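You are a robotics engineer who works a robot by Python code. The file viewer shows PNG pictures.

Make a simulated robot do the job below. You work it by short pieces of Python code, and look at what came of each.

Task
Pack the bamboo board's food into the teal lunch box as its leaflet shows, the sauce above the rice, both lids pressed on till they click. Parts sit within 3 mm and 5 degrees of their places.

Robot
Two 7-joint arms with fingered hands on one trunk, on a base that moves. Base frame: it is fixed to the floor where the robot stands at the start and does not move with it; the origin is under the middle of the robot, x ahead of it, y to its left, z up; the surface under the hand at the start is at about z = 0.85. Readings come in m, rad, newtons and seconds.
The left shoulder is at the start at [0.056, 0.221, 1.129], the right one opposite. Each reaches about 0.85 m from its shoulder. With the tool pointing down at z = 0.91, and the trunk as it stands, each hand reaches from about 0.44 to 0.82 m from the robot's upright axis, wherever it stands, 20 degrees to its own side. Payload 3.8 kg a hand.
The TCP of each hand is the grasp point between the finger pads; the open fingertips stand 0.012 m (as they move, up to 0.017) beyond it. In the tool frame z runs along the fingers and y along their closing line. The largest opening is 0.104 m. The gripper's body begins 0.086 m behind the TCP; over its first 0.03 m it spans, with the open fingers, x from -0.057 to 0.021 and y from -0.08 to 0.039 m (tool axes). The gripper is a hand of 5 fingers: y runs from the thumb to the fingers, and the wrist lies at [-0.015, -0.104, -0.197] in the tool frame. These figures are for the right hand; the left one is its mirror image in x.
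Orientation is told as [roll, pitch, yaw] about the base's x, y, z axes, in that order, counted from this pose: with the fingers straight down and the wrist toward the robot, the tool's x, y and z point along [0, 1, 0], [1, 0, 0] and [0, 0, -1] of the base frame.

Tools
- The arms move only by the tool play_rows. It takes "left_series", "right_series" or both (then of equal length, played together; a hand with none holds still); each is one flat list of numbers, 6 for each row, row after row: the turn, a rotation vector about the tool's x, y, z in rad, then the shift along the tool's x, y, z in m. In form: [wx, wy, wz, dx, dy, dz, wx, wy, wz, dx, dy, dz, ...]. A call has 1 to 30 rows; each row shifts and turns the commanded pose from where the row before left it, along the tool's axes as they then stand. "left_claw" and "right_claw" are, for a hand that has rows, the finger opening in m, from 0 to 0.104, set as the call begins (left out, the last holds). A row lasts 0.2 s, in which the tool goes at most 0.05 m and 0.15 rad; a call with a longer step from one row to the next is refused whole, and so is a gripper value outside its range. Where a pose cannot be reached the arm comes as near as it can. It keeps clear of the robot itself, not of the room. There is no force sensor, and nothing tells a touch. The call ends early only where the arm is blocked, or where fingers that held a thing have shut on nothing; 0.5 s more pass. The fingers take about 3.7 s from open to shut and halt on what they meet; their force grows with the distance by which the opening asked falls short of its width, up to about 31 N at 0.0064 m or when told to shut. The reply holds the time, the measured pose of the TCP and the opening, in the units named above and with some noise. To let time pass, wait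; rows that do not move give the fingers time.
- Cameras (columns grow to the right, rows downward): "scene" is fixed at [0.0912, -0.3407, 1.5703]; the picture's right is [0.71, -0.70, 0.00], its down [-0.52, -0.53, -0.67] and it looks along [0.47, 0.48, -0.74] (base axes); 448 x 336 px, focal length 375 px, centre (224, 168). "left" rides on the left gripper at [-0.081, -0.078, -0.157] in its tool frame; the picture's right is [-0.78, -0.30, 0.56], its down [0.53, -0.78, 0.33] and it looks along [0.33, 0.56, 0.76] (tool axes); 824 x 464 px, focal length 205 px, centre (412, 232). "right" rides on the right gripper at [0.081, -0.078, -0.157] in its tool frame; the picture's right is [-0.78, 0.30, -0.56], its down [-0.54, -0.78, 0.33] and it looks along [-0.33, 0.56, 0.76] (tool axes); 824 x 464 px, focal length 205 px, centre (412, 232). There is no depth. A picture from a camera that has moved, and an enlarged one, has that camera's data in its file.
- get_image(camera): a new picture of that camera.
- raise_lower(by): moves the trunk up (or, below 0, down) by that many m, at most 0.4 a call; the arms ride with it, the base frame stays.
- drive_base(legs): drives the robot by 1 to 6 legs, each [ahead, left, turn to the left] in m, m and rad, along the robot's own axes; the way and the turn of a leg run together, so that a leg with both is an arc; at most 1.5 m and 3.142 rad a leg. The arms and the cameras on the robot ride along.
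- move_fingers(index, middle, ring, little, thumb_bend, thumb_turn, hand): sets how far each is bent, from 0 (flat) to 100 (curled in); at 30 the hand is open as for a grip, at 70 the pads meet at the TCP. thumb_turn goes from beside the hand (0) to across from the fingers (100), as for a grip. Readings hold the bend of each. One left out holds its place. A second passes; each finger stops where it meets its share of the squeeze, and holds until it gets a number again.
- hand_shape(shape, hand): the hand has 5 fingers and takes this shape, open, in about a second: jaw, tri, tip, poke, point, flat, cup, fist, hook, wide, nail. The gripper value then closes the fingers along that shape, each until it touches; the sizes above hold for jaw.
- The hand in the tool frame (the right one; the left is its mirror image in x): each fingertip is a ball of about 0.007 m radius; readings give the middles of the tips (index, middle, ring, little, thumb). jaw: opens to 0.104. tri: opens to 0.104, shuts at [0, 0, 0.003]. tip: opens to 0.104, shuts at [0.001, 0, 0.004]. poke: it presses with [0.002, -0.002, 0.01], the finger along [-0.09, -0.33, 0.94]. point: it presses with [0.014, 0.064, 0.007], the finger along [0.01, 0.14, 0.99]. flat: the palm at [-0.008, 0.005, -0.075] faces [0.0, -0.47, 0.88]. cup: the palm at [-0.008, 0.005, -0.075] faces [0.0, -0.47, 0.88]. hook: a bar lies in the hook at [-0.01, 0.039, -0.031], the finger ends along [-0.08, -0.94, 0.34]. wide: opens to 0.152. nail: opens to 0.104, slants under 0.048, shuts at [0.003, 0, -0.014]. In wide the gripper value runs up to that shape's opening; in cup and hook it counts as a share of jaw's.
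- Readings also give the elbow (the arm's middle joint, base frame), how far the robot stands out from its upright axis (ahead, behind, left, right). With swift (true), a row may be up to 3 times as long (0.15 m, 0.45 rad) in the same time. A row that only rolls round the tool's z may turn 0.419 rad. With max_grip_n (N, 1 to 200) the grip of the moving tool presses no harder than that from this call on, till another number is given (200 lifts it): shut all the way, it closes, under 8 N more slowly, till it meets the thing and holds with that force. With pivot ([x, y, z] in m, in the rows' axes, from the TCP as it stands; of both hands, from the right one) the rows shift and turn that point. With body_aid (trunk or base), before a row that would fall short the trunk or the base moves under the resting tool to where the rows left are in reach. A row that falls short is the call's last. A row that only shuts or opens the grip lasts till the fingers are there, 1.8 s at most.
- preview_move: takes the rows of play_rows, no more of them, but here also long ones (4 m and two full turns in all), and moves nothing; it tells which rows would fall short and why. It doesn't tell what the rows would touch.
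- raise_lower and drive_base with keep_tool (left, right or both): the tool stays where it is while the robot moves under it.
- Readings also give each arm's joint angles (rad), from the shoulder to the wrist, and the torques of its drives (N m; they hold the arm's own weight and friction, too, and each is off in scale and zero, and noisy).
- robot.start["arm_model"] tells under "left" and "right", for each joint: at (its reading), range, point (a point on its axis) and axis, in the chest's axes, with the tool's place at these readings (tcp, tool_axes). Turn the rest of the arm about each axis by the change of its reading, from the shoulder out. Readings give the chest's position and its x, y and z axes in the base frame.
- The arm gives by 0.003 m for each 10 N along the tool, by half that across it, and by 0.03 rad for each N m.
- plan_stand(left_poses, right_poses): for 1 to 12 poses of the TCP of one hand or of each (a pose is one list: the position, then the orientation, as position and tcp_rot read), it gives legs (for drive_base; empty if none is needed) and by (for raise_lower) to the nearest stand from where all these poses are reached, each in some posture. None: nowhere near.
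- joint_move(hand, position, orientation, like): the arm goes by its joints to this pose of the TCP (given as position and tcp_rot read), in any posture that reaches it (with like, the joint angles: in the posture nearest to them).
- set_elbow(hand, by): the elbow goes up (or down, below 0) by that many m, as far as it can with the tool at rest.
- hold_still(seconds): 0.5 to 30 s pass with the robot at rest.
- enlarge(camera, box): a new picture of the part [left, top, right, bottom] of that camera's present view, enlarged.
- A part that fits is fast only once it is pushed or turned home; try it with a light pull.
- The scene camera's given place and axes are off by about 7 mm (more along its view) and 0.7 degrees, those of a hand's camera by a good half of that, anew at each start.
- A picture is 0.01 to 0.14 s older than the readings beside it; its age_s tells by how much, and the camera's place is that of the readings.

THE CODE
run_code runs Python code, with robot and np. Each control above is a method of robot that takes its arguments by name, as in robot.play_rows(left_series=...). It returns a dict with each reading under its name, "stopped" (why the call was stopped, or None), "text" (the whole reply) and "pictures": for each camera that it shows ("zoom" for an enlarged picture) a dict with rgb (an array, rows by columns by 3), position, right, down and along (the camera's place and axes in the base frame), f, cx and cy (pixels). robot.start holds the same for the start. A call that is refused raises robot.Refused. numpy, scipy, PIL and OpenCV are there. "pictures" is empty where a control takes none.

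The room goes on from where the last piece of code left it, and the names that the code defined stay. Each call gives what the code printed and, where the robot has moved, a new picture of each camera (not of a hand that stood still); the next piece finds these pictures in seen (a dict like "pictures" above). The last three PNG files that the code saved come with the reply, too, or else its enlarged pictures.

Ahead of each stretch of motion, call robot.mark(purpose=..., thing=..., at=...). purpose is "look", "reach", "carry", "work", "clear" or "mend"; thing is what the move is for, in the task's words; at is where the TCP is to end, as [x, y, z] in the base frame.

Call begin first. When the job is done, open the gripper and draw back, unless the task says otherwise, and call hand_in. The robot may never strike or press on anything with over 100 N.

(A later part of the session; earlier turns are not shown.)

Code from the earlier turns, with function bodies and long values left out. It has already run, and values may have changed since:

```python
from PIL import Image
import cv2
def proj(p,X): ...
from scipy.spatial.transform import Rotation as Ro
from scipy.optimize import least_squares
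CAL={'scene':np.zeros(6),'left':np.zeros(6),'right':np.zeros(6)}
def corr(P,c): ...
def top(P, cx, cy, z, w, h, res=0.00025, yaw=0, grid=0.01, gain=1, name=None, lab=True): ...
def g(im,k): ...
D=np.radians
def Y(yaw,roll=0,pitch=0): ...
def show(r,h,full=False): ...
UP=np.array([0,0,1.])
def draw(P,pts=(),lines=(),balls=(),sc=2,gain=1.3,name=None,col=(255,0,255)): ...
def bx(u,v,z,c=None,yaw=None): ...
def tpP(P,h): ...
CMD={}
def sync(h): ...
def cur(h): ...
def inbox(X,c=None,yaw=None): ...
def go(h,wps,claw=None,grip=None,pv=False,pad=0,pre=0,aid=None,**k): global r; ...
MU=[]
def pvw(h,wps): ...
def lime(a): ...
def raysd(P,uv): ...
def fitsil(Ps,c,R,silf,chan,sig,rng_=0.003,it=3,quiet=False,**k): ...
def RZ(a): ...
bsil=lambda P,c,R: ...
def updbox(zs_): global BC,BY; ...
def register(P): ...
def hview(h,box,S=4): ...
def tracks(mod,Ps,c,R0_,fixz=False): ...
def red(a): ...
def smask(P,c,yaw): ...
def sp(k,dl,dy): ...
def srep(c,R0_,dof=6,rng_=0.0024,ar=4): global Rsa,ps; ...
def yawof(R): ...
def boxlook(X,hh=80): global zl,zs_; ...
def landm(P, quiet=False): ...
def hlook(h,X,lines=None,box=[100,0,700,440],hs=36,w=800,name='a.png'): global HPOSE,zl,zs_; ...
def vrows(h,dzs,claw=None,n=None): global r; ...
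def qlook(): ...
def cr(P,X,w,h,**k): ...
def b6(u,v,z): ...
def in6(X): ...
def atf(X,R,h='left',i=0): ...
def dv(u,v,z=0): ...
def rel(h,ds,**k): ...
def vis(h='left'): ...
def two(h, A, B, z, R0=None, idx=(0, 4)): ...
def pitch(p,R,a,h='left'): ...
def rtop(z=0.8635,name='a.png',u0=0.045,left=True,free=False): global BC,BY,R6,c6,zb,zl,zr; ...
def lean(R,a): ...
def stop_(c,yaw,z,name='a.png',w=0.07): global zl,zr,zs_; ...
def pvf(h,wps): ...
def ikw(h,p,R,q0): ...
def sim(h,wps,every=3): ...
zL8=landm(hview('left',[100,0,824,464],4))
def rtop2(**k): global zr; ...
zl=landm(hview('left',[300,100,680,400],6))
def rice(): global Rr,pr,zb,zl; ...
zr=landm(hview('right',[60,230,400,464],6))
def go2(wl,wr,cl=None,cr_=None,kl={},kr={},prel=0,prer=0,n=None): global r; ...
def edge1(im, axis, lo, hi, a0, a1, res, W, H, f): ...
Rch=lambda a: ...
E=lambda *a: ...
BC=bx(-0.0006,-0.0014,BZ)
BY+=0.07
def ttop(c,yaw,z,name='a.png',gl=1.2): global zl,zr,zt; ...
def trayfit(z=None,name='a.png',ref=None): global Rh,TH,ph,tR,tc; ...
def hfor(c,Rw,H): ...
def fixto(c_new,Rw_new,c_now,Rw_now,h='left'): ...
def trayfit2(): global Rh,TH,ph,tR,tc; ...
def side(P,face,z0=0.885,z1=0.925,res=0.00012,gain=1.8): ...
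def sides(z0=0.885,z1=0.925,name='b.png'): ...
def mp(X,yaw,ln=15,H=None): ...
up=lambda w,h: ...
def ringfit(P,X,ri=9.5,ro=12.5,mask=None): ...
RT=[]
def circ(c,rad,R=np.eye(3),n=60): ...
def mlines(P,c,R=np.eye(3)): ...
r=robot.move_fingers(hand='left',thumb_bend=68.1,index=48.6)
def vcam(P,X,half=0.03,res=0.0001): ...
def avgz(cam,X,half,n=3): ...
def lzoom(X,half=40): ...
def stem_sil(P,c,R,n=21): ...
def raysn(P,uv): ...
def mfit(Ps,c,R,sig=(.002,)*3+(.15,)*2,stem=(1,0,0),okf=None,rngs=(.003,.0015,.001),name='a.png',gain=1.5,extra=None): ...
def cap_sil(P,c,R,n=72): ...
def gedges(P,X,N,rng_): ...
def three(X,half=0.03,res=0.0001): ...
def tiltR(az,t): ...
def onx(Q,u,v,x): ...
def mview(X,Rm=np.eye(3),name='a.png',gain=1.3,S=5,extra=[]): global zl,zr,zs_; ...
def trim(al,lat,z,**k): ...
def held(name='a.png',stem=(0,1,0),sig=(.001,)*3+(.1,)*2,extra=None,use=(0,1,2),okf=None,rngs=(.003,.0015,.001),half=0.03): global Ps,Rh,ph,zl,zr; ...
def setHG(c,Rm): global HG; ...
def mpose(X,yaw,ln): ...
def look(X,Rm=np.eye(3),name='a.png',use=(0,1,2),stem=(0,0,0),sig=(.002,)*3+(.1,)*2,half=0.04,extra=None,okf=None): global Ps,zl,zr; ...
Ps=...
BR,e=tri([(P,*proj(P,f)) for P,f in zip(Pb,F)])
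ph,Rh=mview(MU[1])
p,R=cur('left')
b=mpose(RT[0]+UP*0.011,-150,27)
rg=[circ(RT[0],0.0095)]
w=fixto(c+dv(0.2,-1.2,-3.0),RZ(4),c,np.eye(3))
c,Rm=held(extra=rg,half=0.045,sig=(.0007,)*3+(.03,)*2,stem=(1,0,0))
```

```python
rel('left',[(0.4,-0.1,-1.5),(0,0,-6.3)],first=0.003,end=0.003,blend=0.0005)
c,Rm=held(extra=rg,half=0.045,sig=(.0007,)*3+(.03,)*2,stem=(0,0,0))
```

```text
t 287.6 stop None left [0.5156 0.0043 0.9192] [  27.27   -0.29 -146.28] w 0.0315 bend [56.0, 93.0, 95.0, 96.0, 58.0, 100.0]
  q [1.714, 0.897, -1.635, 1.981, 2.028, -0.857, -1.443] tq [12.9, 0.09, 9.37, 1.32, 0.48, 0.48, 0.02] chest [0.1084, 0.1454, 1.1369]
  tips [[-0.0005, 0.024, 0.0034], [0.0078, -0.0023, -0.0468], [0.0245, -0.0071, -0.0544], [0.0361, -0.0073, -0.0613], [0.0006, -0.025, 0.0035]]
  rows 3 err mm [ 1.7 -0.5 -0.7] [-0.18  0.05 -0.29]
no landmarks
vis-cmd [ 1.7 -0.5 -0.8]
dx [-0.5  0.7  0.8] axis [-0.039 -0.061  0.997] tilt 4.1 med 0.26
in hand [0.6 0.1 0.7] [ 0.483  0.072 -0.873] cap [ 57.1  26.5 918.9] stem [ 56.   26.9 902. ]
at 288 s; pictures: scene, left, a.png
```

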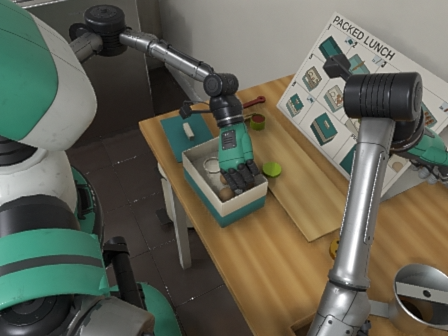

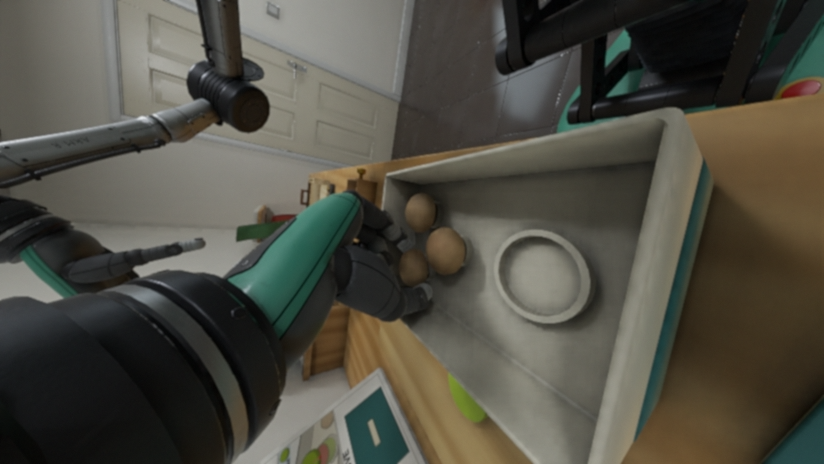

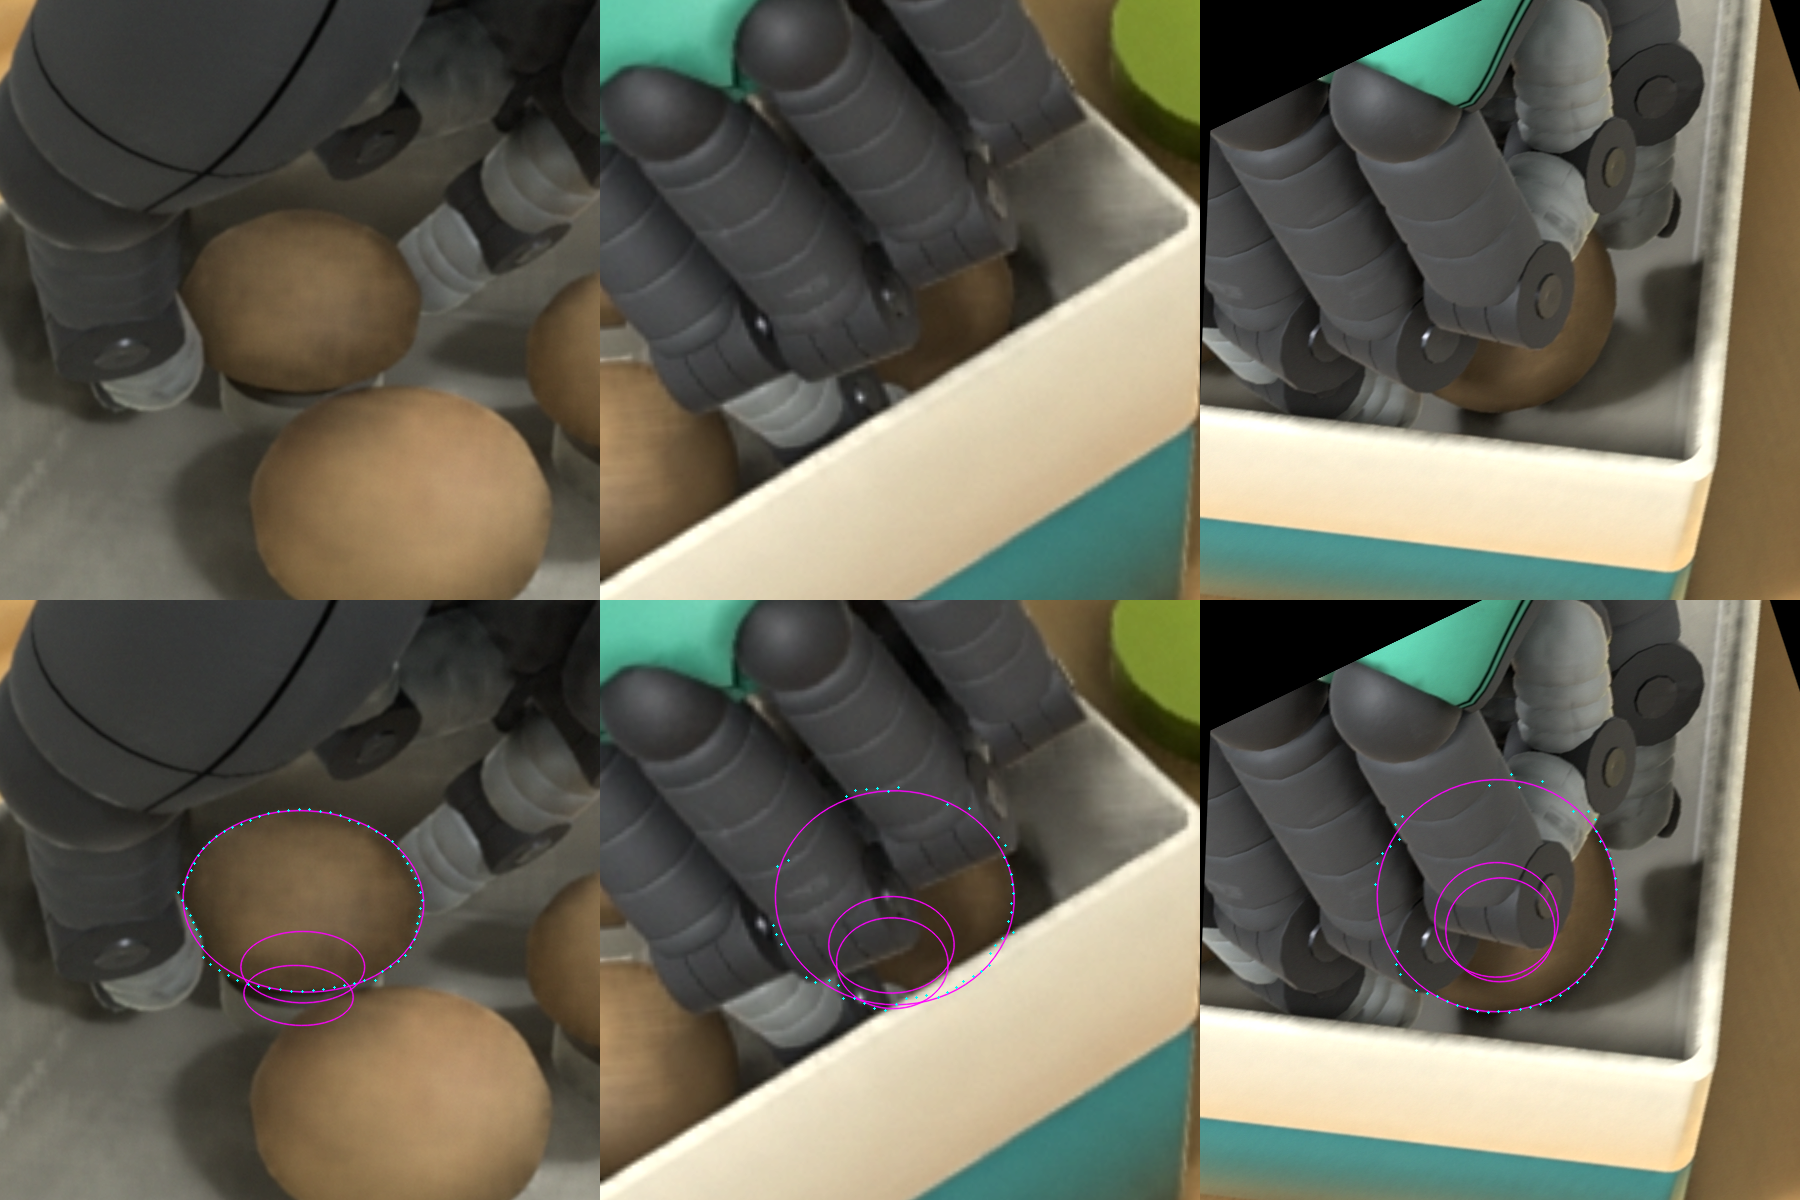

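```python
p,R=CMD['left'];tgt=p-R[:,2]*0.012+UP*0.04
robot.mark(purpose="clear",thing="mushroom",at=[float(x) for x in tgt])
go('left',[(p-R[:,2]*0.012,R),(p-R[:,2]*0.012+UP*0.02,R),(tgt,lean(Y(-140),22))],claw=0.040,grip=10,pre=4,first=0.006,end=0.015,blend=0.008)
if not r['stopped']:
    r=robot.hand_shape(shape='tri',hand='left');show(r,'left')
c,Rm=look(RT[0]+UP*0.011,sig=(.002,)*3+(.05,)*2)
CU=np.array([0.735,0.161,0.893]);CL=np.array([0.630,0.020,0.8705])
A_=three(CU-UP*0.015,0.045,0.00015);B_=three(CL,0.036,0.00012)
Image.fromarray(g(np.vstack([np.hstack([P['rgb'] for P in A_]),np.hstack([P['rgb'] for P in B_])]),1.4)).save('b.png')
```

```text
t 290.4 stop None left [0.5099 0.0098 0.9706] [  22.17    0.11 -139.97] w 0.0367 bend [54.0, 93.0, 95.0, 96.0, 56.0, 100.0]
  q [1.859, 0.887, -1.621, 2.0, 2.058, -0.941, -1.203] tq [11.81, -0.45, 9.77, 0.66, 0.54, 0.37, 0.06] chest [0.1094, 0.1455, 1.1361]
  tips [[-0.0003, 0.0268, 0.0044], [0.0078, -0.0023, -0.0468], [0.0245, -0.0071, -0.0544], [0.0361, -0.0073, -0.0613], [-0.0004, -0.0276, 0.0031]]
  rows 9 err mm [ 0.2 -0.2  0.2] [-0.14 -0.17  0.01]
t 291.3 stop None left [0.5099 0.0097 0.9704] [  22.35    0.   -140.09] w 0.0938 bend [31.0, 34.0, 95.0, 96.0, 35.0, 98.0]
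  q [1.859, 0.887, -1.621, 2.0, 2.058, -0.939, -1.204] tq [12.34, -0.07, 9.49, 0.36, 0.47, 0.47, 0.03] chest [0.1094, 0.1455, 1.1361]
  tips [[-0.0078, 0.0564, 0.0036], [0.0088, 0.0532, 0.0042], [0.0245, -0.0071, -0.0544], [0.0361, -0.0073, -0.0613], [0.0001, -0.06, 0.0007]]
landmarks 3 [-0.27 -0.02 -0.12  0.04  0.06 -0.08]
dx [ 0.1 -0.5 -0. ] axis [-0.007  0.015  1.   ] tilt 0.9 med 0.13
[ 56.9  26.6 918.2]
at 310 s; pictures: scene, left, a.png, b.png
```

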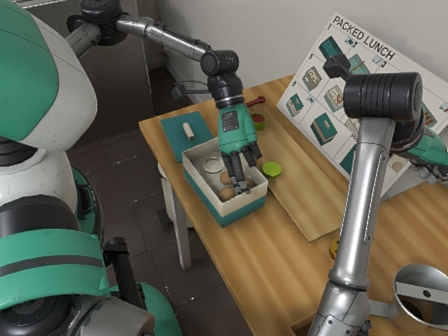

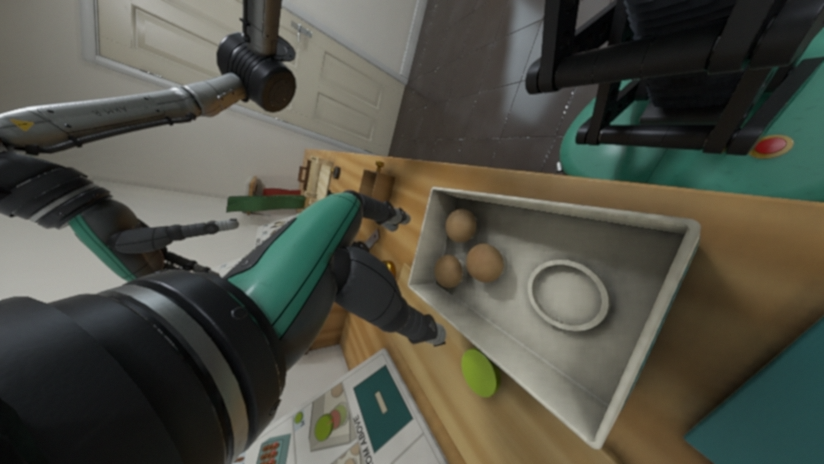

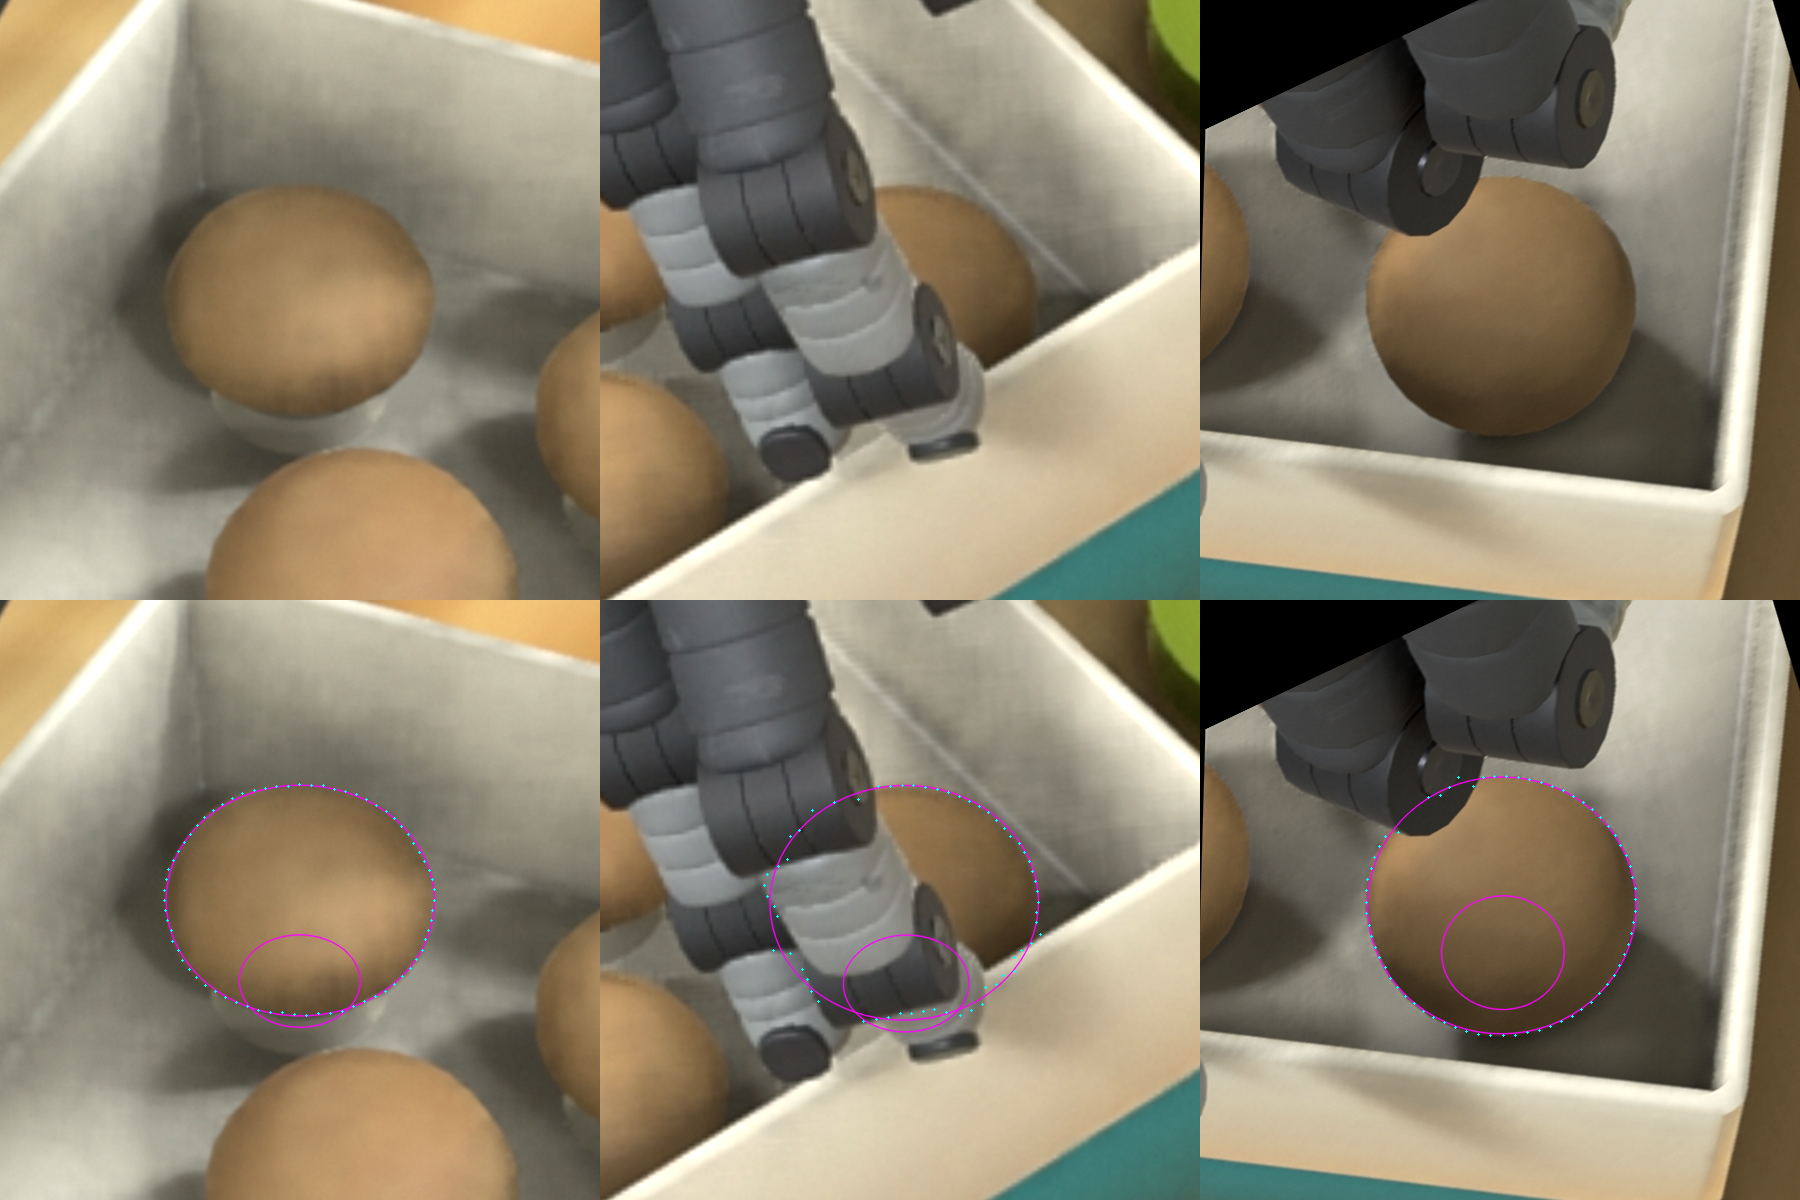

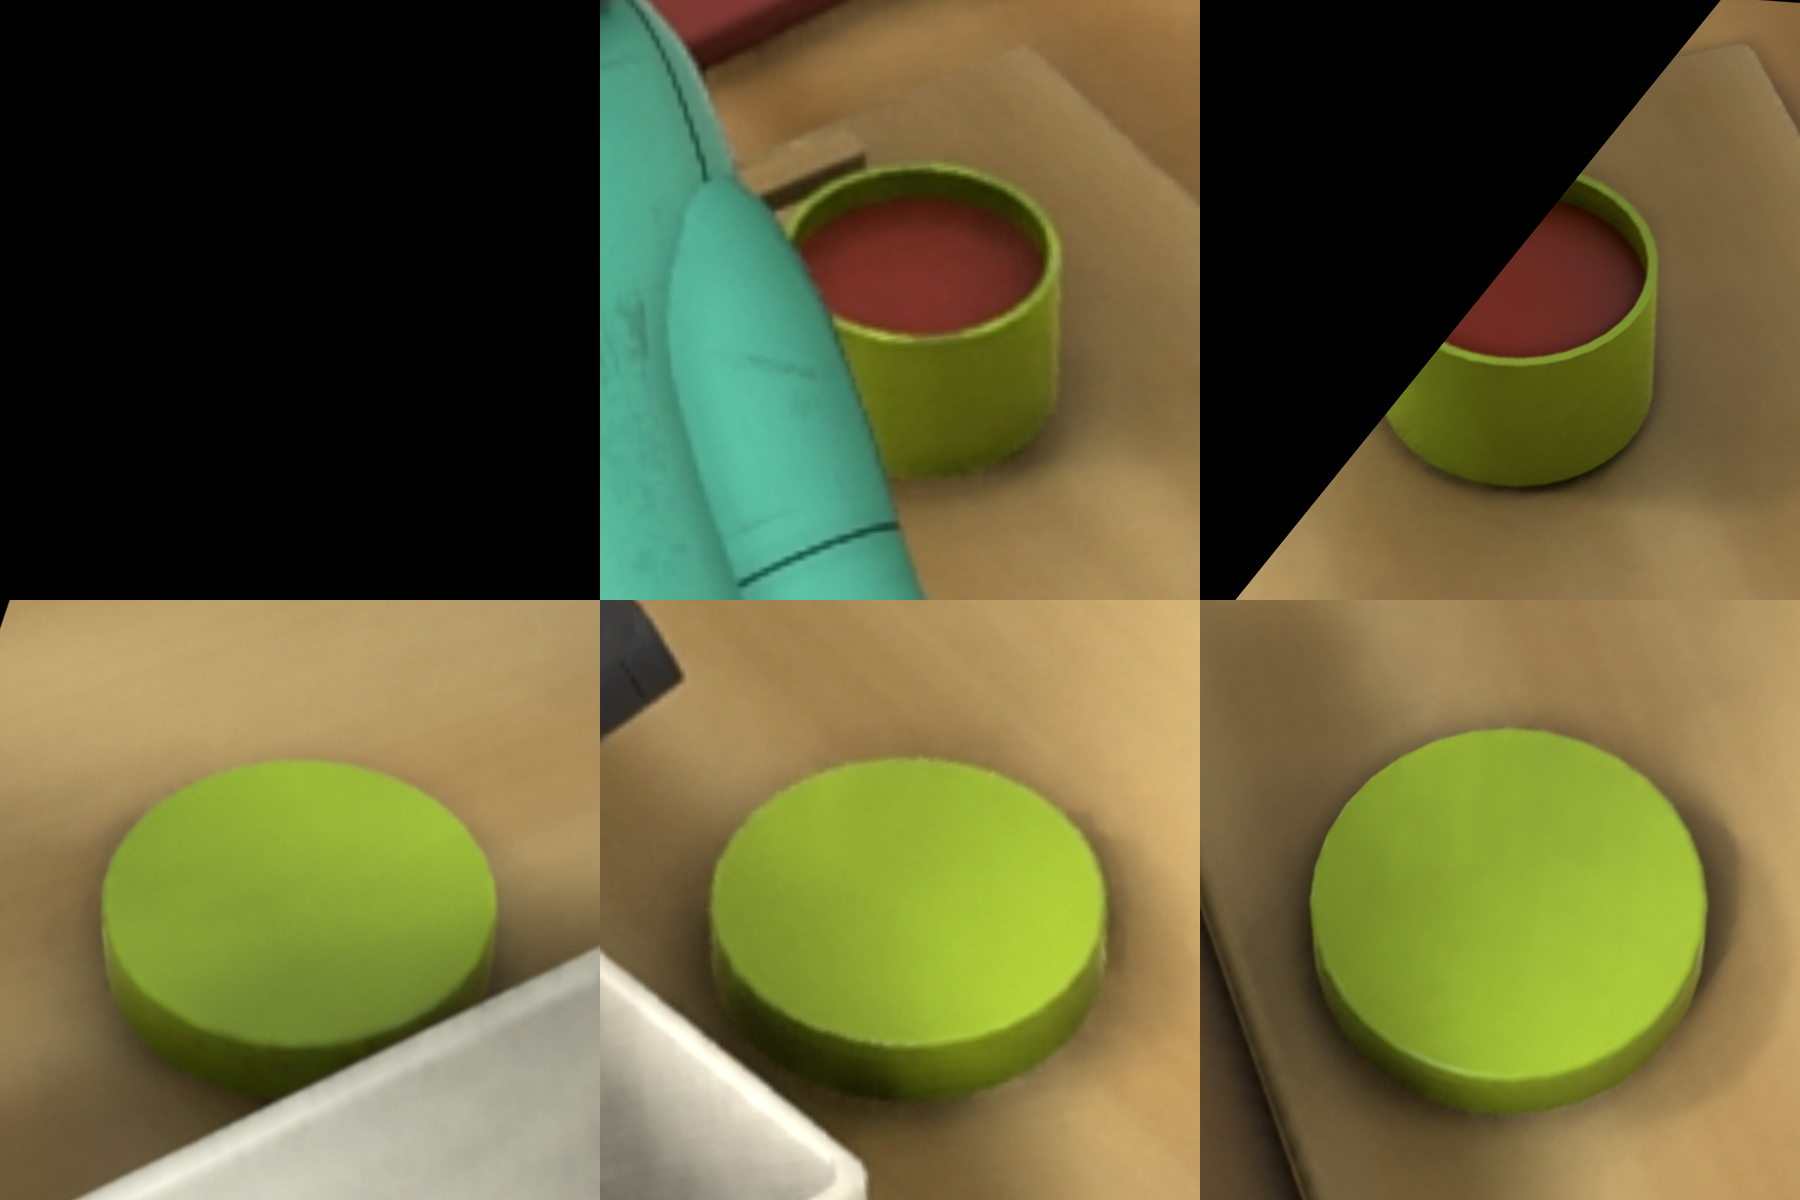

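```python
def cfit(Ps,c,R,rad,h,sig=(.003,)*3+(.1,)*2+(1e-5,1e-5),rngs=(.004,.002,.0009),name='a.png',gain=1.4,extra=None,okf=None,near=True):
    # c = centre of the top face
    c0,R00=np.array(c,float),R;x=np.zeros(7);Rx=lambda x:Ro.from_rotvec(np.r_[x[3:5],0]).as_matrix()@R00
    for rg in rngs:
        c=c0+x[:3];R=Rx(x);E=[]
        for j,P in enumerate(Ps):
            o=R.T@(P['position']-c);a0=np.arctan2(o[1],o[0])
            t1=a0+(np.linspace(0,2*np.pi,64,endpoint=False) if near and rg<0.003 else np.linspace(1.6,2*np.pi-1.6,32));t2=a0+np.linspace(-1.35,1.35,30);t=np.r_[t1,t2];k=np.r_[0*t1,1+0*t2]
            N=np.c_[np.cos(t),np.sin(t),0*t];X=N*(rad+x[5])-np.outer(k,[0,0,h+x[6]]);N3=np.cross(np.cross([0,0,1],N),X-o);N3*=np.sign((N3*N).sum(1))[:,None];N3/=np.linalg.norm(N3,axis=1)[:,None]
            uv,s,Nw=gedges(P,c+X@R.T,N3@R.T,rg);ok=s>0.05
            q=np.clip(uv+(proj(P,c+(X-N3*0.0006)@R.T)-proj(P,c+X@R.T)),0,P['rgb'].shape[0]-1).astype(int);col=P['rgb'][q[:,1],q[:,0]].astype(float)
            ok&=(col[:,1]>col[:,0]*0.97)&(col[:,2]<col[:,1]*0.62)
            if okf: ok&=okf(j,uv)
            E.append((P['position'],k[ok],raysn(P,uv[ok]),uv[ok],(N3*N).sum(1)[ok]))
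        def f(x):
            R=Rx(x);res=[]
            for o,k,d,_,w in E:
                o=R.T@(o-c0-x[:3]);d=d@R
                res.append((np.linalg.norm((o+d*((-(h+x[6])*k-o[2])/d[:,2])[:,None])[:,:2],axis=1)-rad-x[5])*w/0.0004)
            return np.concatenate(res+[x/np.array(sig)])
        s=least_squares(f,x,x_scale=np.array([.001]*3+[.05]*2+[.001]*2),loss='cauchy',f_scale=0.6 if rg<.002 else 2);x=s.x
    c=c0+x[:3];R=Rx(x);I=[]
    for P,e in zip(Ps,E):
        im=draw(P,lines=[circ(c,rad+x[5],R),circ(c-R[:,2]*(h+x[6]),rad+x[5],R)]+(extra or []),sc=1,gain=gain)
        for u,v in e[3]: cv2.circle(im,(int(u),int(v)),1,(0,255,255),-1)
        I.append(np.vstack([g(P['rgb'],gain),im]))
    Image.fromarray(np.hstack(I)).save(name)
    print('c',c.round(4),'box',inbox(c).round(1),'axis',R[:,2].round(3),'tilt',np.degrees(np.arccos(R[2,2])).round(1),'r,h',round((rad+x[5])*1e3,2),round((h+x[6])*1e3,2),'med',(np.median(np.abs(s.fun[:-7]))*0.4).round(2))
    return c,R
CL,_=cfit(B_,CL,np.eye(3),0.0235,0.009,sig=(.003,)*3+(1e-4,)*2+(.001,.001),name='b.png')
c0=np.array([0.7365,0.1565,0.8915])
CU,_=cfit([vcam(zL8,c0-UP*0.015,0.045,0.00015)]+A_[1:],c0,np.eye(3),0.020,0.030,sig=(.003,)*3+(1e-4,)*2+(.001,.001),near=False)
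HC=np.array([0,-0.001,0.0035])
for yc,yr in ((-25,-35),(-40,-45)):
    a=mp(CU-UP*0.009,yc,0,H=HC);b=mp(np.r_[BR[:2],0.922],yr,0,H=HC)
    w=[up(a,0.07),a,up(a,0.09),up(b,0.06),b];pvw('left',w);sim('left',w,every=6)
```

```text
c [0.6308 0.0194 0.8702] box [ 15.6 135.3 870.2] axis [0. 0. 1.] tilt 0.0 r,h 23.59 9.7 med 0.06
c [0.7357 0.1582 0.8871] box [-143.6  205.3  887.1] axis [0. 0. 1.] tilt 0.0 r,h 21.08 24.95 med 0.12
every row is in reach
0 [0.51  0.01  0.971] [ 1.86  0.88 -1.62  2.    2.06 -0.94 -1.2 ] 0.0 0.52 [0.499 0.448 1.154]
6 [0.598 0.067 0.963] [ 1.96  1.1  -1.77  2.04  1.73 -0.75 -0.45] 0.0 0.47 [0.468 0.504 1.16 ]
12 [0.689 0.127 0.956] [ 2.02  1.11 -1.86  1.93  1.32 -0.86  0.45] 0.0 0.58 [0.463 0.509 1.166]
18 [0.736 0.158 0.951] [ 2.02  1.05 -1.88  1.79  1.25 -1.01  0.82] 0.0 0.69 [0.473 0.494 1.17 ]
24 [0.529 0.112 0.983] [ 2.16  1.12 -1.81  2.43  1.21 -1.24  1.18] 0.0 0.08 [0.456 0.512 1.187]
28 [0.514 0.108 0.926] [ 2.05  1.1  -1.92  2.48  0.99 -1.19  1.31] 0.0 0.03 [0.465 0.505 1.17 ]
every row is in reach
0 [0.51  0.01  0.971] [ 1.86  0.88 -1.62  2.    2.06 -0.94 -1.2 ] 0.0 0.52 [0.499 0.448 1.154]
6 [0.61  0.075 0.962] [ 1.94  1.09 -1.76  1.98  1.81 -0.78 -0.54] 0.0 0.53 [0.469 0.503 1.158]
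12 [0.714 0.143 0.953] [ 2.02  1.1  -1.86  1.8   1.49 -0.85  0.27] 0.0 0.7 [0.466 0.506 1.166]
18 [0.673 0.143 0.976] [ 2.1   1.15 -1.86  1.97  1.39 -0.99  0.57] 0.0 0.54 [0.455 0.517 1.174]
24 [0.514 0.108 0.945] [ 2.11  1.16 -1.9   2.47  1.13 -1.09  1.05] 0.0 0.05 [0.453 0.521 1.174]
26 [0.514 0.108 0.926] [ 2.07  1.15 -1.94  2.47  1.05 -1.06  1.08] 0.0 0.05 [0.455 0.519 1.167]
at 313 s; pictures: scene, b.png, a.png
```

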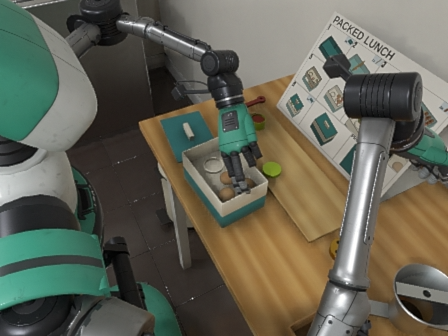

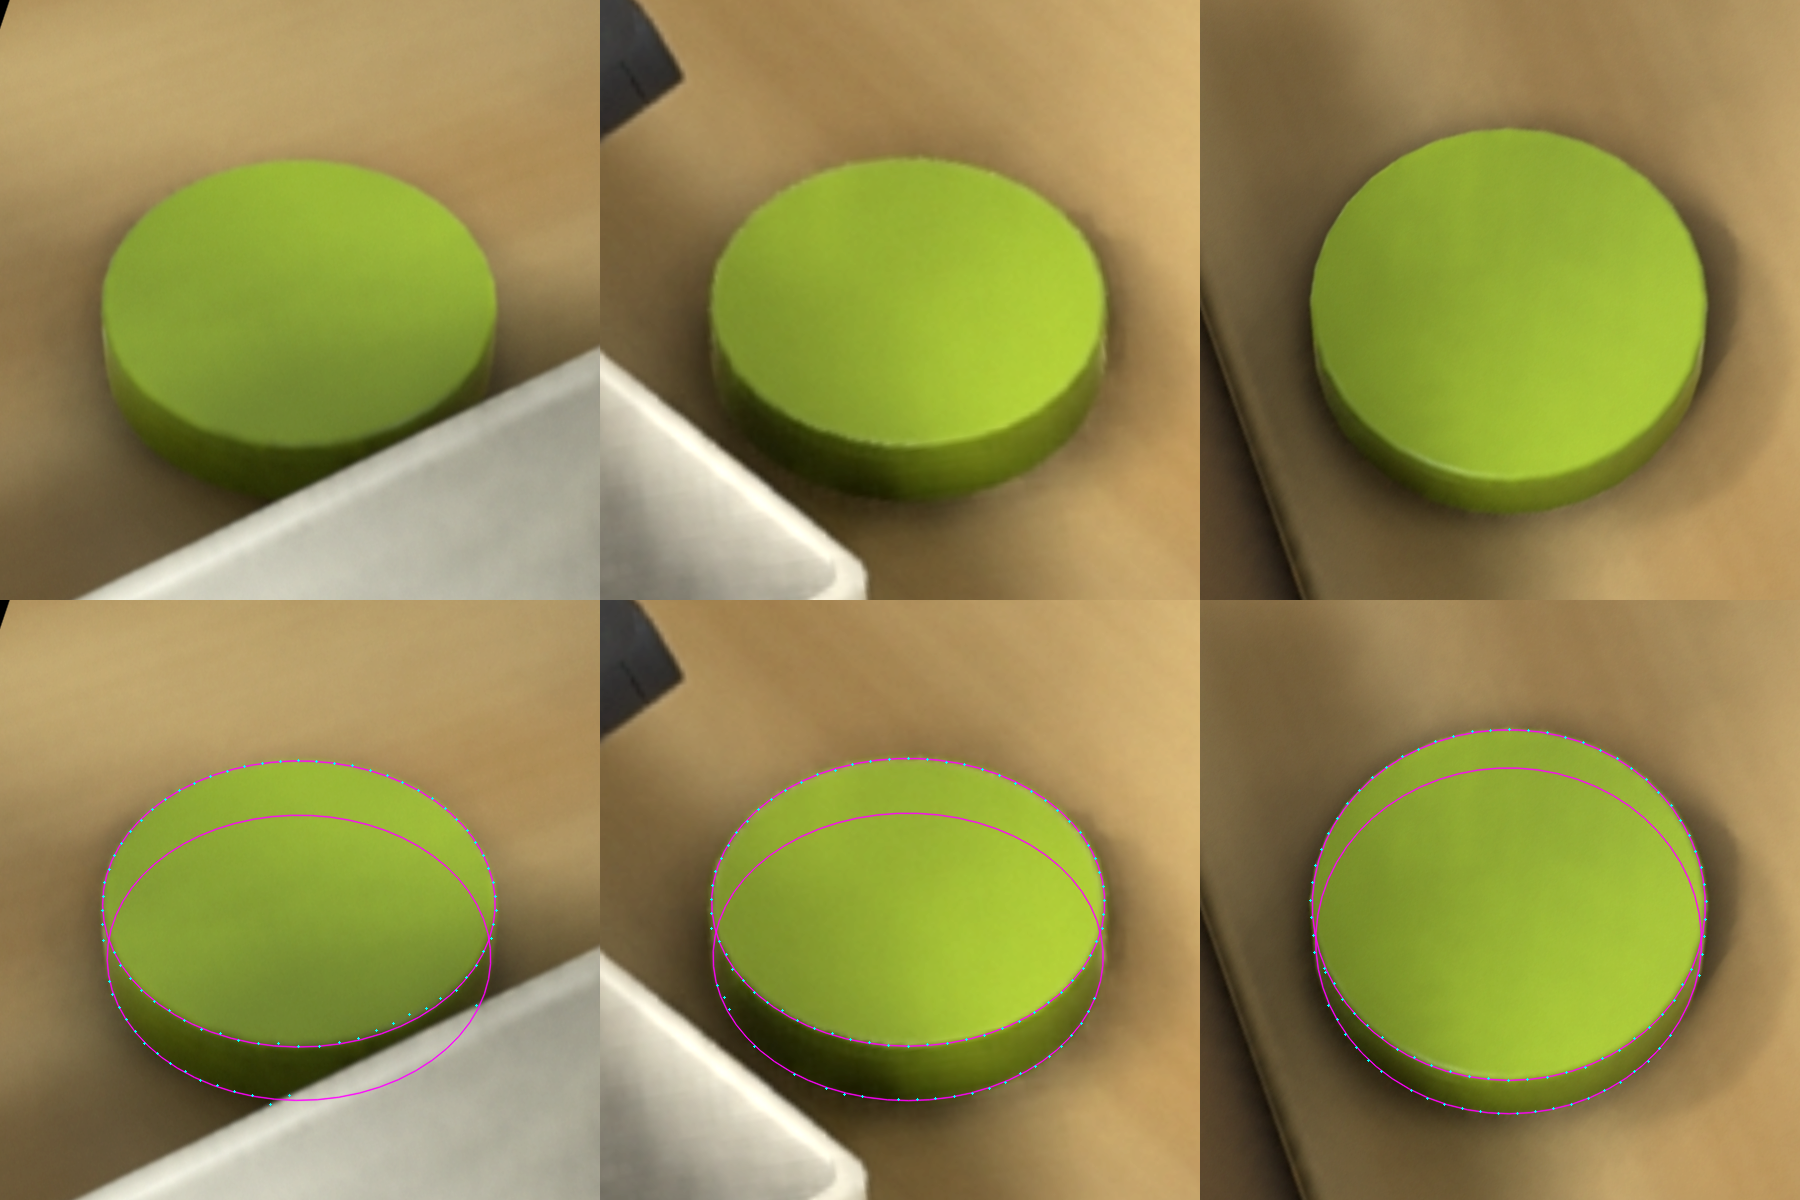

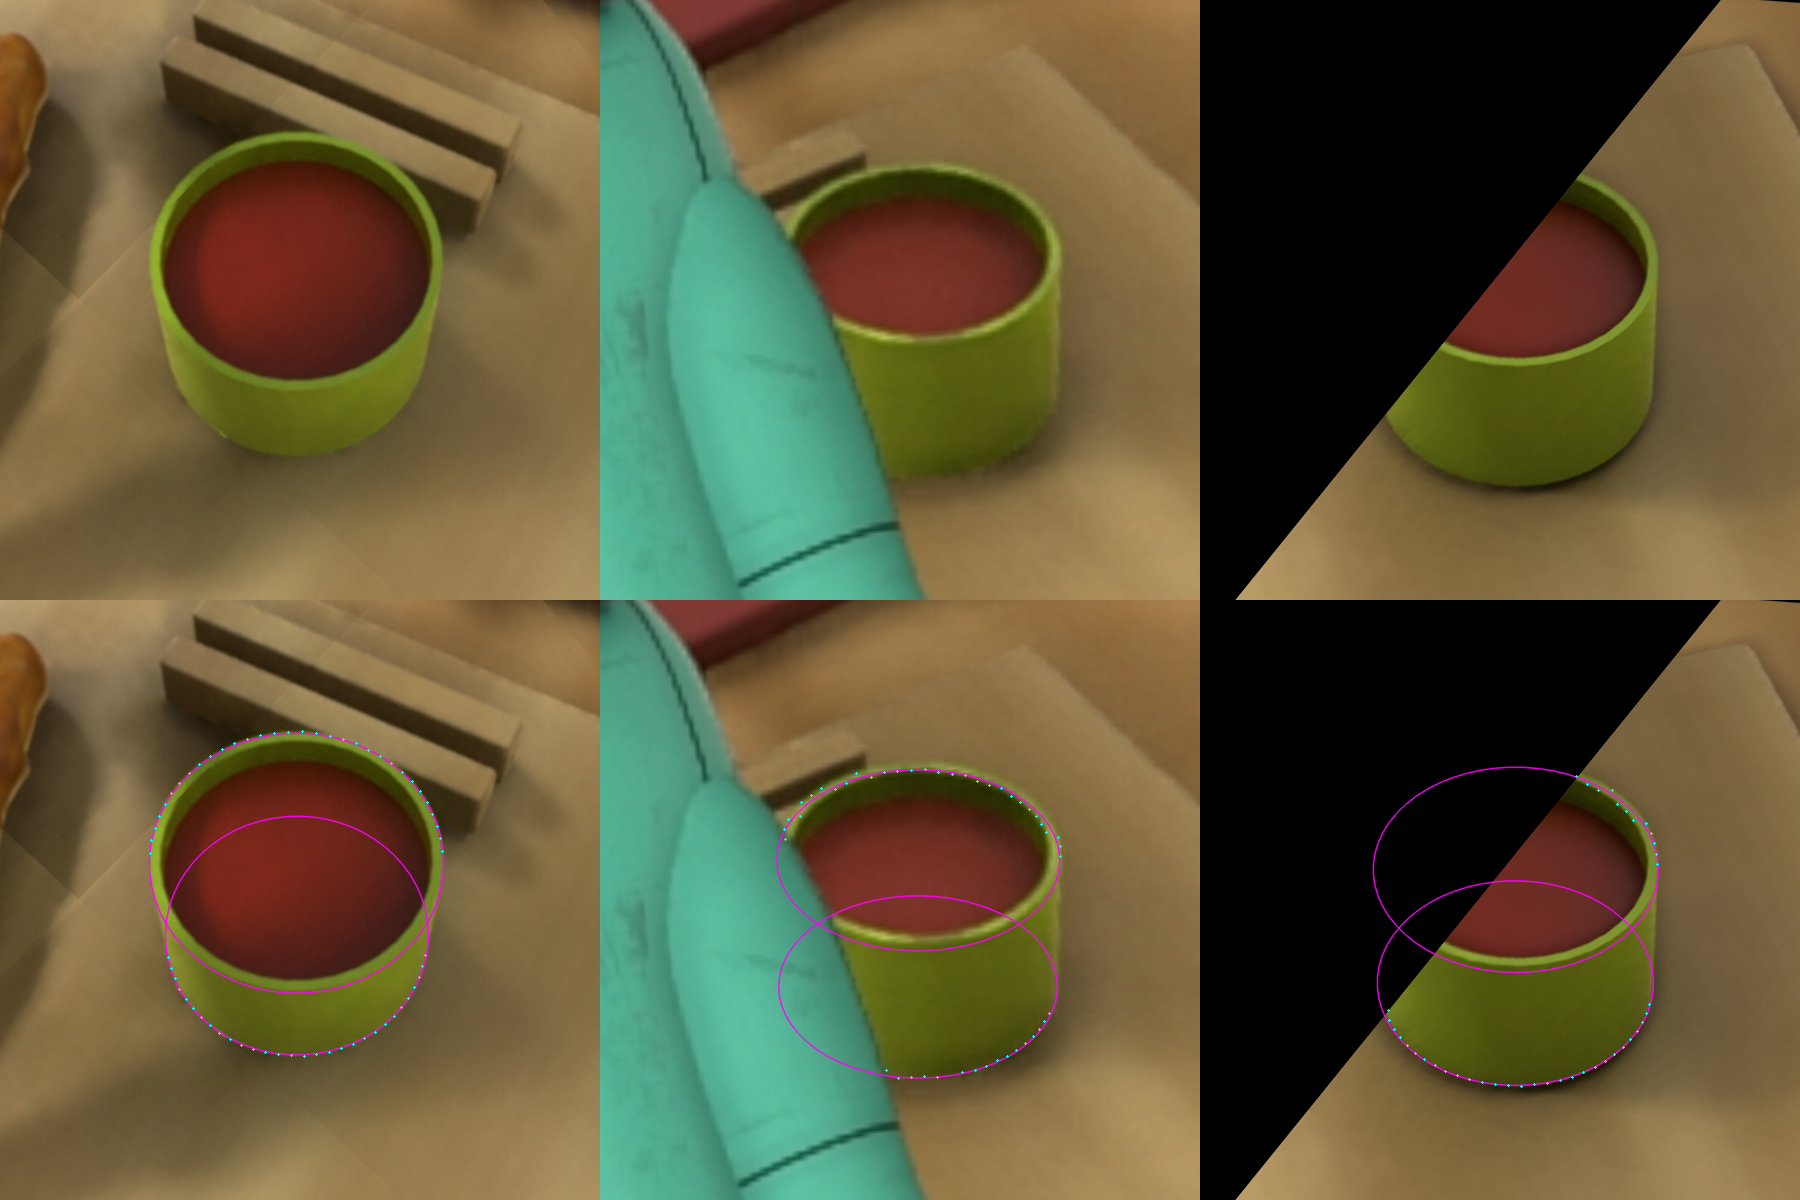

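```python
Pb=three(BR,0.034,0.0001)[:2]
I=[]
for P in Pb:
    f_=ringfit(P,BR,21.4,24.5);print(inbox(f_).round(1));t=np.linspace(0,2*np.pi,180,endpoint=False);rr=np.arange(18,28,0.1)
    X=f_+np.stack([np.outer(rr,np.cos(t)),np.outer(rr,np.sin(t)),np.zeros((len(rr),180))],-1)*1e-3
    uv=(proj(P,X)-0.5).astype(np.float32);pr=cv2.remap(P['rgb'],uv[...,0],uv[...,1],cv2.INTER_LINEAR).mean((1,2));gd=np.gradient(pr);print(rr[gd.argmax()],rr[gd.argmin()])
    I.append(top(P,BR[0],BR[1],BR[2],0.06,0.06,res=0.0001,yaw=D(BY),gain=1.2))
Image.fromarray(np.hstack(I)).save('a.png')
print(r['robot x, y, heading'])
hd=r['robot x, y, heading'][2];fw=np.array([np.cos(hd),np.sin(hd),0])
poses={'cup':mp(CU-UP*0.009,-30,0,H=HC),'ring':mp(np.r_[BR[:2],0.92],-30,0,H=HC),'ringhi':mp(np.r_[BR[:2],0.985],-30,0,H=HC),'clid':mp(CL,-30,0,H=HC),'lid':mp([0.577,0.270,0.867],-23.6,0,H=HC),'lidhi':mp([0.577,0.270,0.975],-23.6,0,H=HC),'lidmid':mp([0.54,0.17,0.975],-18,0,H=HC),'box':mp(np.r_[BC[:2],0.955],BY,0,H=HC)}
for d in (0,0.07,0.10,0.12):
    print(d,{k:(round(ikw('left',p_+fw*d,R_,np.array([2.0,0.9,-1.8,2.2,1.1,-1.3,1.3]))[0][3],2)) for k,(p_,R_) in poses.items()})
Image.fromarray(g(seen['left']['rgb'],1.3)).save('b.png')
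```

```text
[-43.8   0.8 906.9]
21.300000000000047 24.600000000000094
[-44.6   0.8 906.9]
21.300000000000047 24.500000000000092
[0.0938, 0.1514, -0.386]
0 {'cup': np.float64(1.76), 'ring': np.float64(2.48), 'ringhi': np.float64(2.46), 'clid': np.float64(1.9), 'lid': np.float64(2.46), 'lidhi': np.float64(2.47), 'lidmid': np.float64(2.51), 'box': np.float64(2.36)}
0.07 {'cup': np.float64(1.41), 'ring': np.float64(2.23), 'ringhi': np.float64(2.22), 'clid': np.float64(1.59), 'lid': np.float64(2.22), 'lidhi': np.float64(2.23), 'lidmid': np.float64(2.26), 'box': np.float64(2.13)}
0.1 {'cup': np.float64(1.23), 'ring': np.float64(2.12), 'ringhi': np.float64(2.1), 'clid': np.float64(1.44), 'lid': np.float64(2.11), 'lidhi': np.float64(2.11), 'lidmid': np.float64(2.15), 'box': np.float64(2.02)}
0.12 {'cup': np.float64(1.1), 'ring': np.float64(2.04), 'ringhi': np.float64(2.03), 'clid': np.float64(1.33), 'lid': np.float64(2.03), 'lidhi': np.float64(2.04), 'lidmid': np.float64(2.07), 'box': np.float64(1.95)}
at 317 s; pictures: a.png, b.png
```

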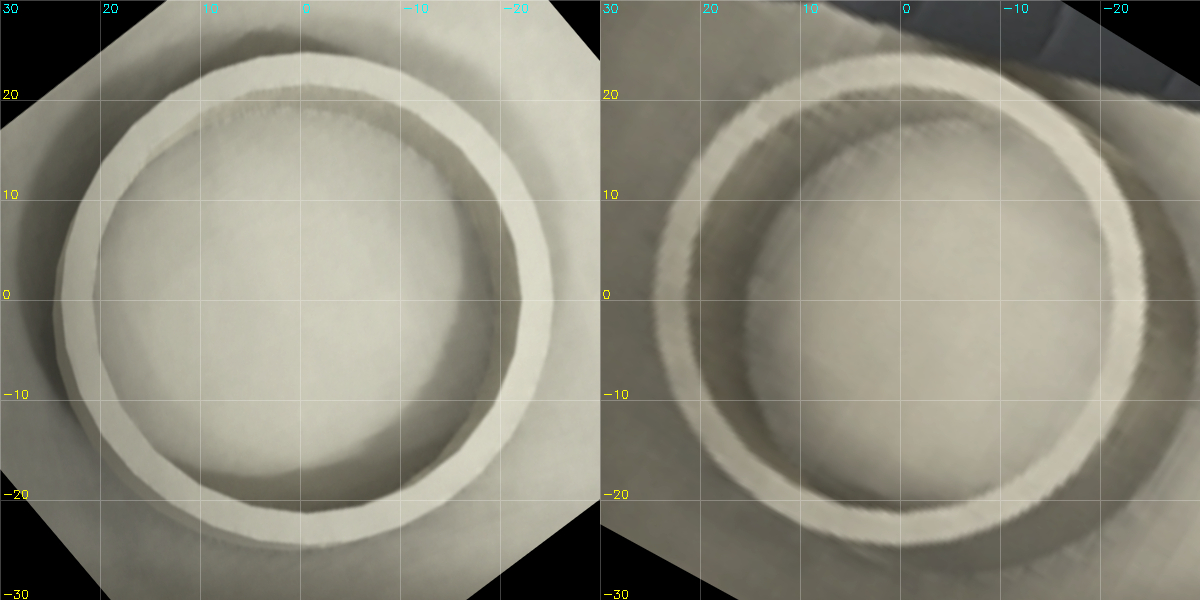

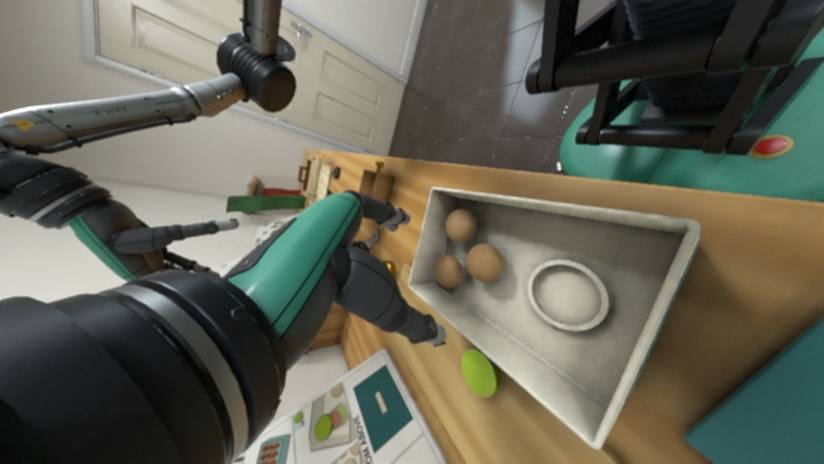

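```python
a=mp(CU-UP*0.009,-38,0,H=HC)
robot.mark(purpose="reach",thing="sauce cup",at=[float(x) for x in a[0]])
r=robot.drive_base(legs=[[-0.06,0,0]]);show(r,'left');print(r['robot x, y, heading'])
sync('left');sync('right')
go('left',[mp([0.64,0.10,0.975],-70,7,H=HC),mp(CU+UP*0.06,-42,0,H=HC),up(a,0.025)],claw=0.053,blend=0.05,end=0.006)
def views3(X,half=0.045):
    global zl,zr,ph,Rh,Ps
    zr=landm(hview('right',[0,100,450,464],4),True);zl=landm(hview('left',[100,0,760,464],3))
    ph,Rh=tpP(corr(zl,-CAL['left']),'left');print('vis-cmd',((ph-CMD['left'][0])*1000).round(1),np.degrees(Ro.from_matrix(Rh@CMD['left'][1].T).as_rotvec()).round(2))
    Ps=three(X,half,half/300);return Ps
def tiprel(X):
    T=ph+np.array(r['left_fingertips'])@Rh.T;yaw=np.arctan2(Rh[1,1],Rh[0,1]);print([(RZ(-np.degrees(yaw))@(T[i]-X)*1000).round(1) for i in (0,1,4)])
views3(CU-UP*0.012)
c,_=cfit(Ps,CU+UP*0.0007,np.eye(3),0.0207,0.026,sig=(.003,)*3+(1e-4,)*2+(.001,.001),rngs=(.002,.0009));tiprel(c)
```

```text
t 318.9 stop None left [0.4545 0.0346 0.97  ] [  22.23    0.   -139.92] w 0.0962 bend [31.0, 30.0, 95.0, 96.0, 35.0, 97.0]
  q [1.859, 0.888, -1.621, 2.0, 2.056, -0.939, -1.204] tq [12.66, -0.2, 9.94, 0.91, 0.57, 0.38, 0.01] chest [0.0543, 0.1678, 1.1351]
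  tips [[-0.0078, 0.0564, 0.0036], [0.009, 0.059, 0.0039], [0.0245, -0.0071, -0.0544], [0.0361, -0.0073, -0.0613], [0.0001, -0.06, 0.0007]]
[0.0373, 0.1757, -0.385]
t 324.4 stop None left [0.7379 0.1563 0.9069] [  0.06  -0.23 -38.22] w 0.0526 bend [50.0, 50.0, 95.0, 96.0, 50.0, 100.0]
  q [1.922, 0.871, -1.918, 1.429, 1.506, -0.766, 0.351] tq [16.07, -0.78, 9.84, 0.24, -0.24, 0.52, 0.03] chest [0.0523, 0.169, 1.1342]
  tips [[-0.0089, 0.0324, 0.0043], [0.0095, 0.0333, 0.0036], [0.0245, -0.0071, -0.0544], [0.0361, -0.0073, -0.0613], [-0.0009, -0.0337, 0.0038]]
  rows 17 err mm [ 1.2 -1.3 -0.2] [-0.07 -0.27 -0.15]
landmarks 7 [ 0.05 -0.07  0.84  0.23 -0.41  0.22]
vis-cmd [ 1.3 -1.7 -0.3] [-0.04 -0.28 -0.19]
c [0.7357 0.158  0.8884] box [-143.4  205.4  888.4] axis [0. 0. 1.] tilt 0.0 r,h 20.88 26.31 med 0.09
[array([35.4, -9.3, 13.7]), array([36.3,  9.1, 14.5]), array([-30.7,  -1.3,  14. ])]
at 324 s; pictures: scene, right, left, a.png
```

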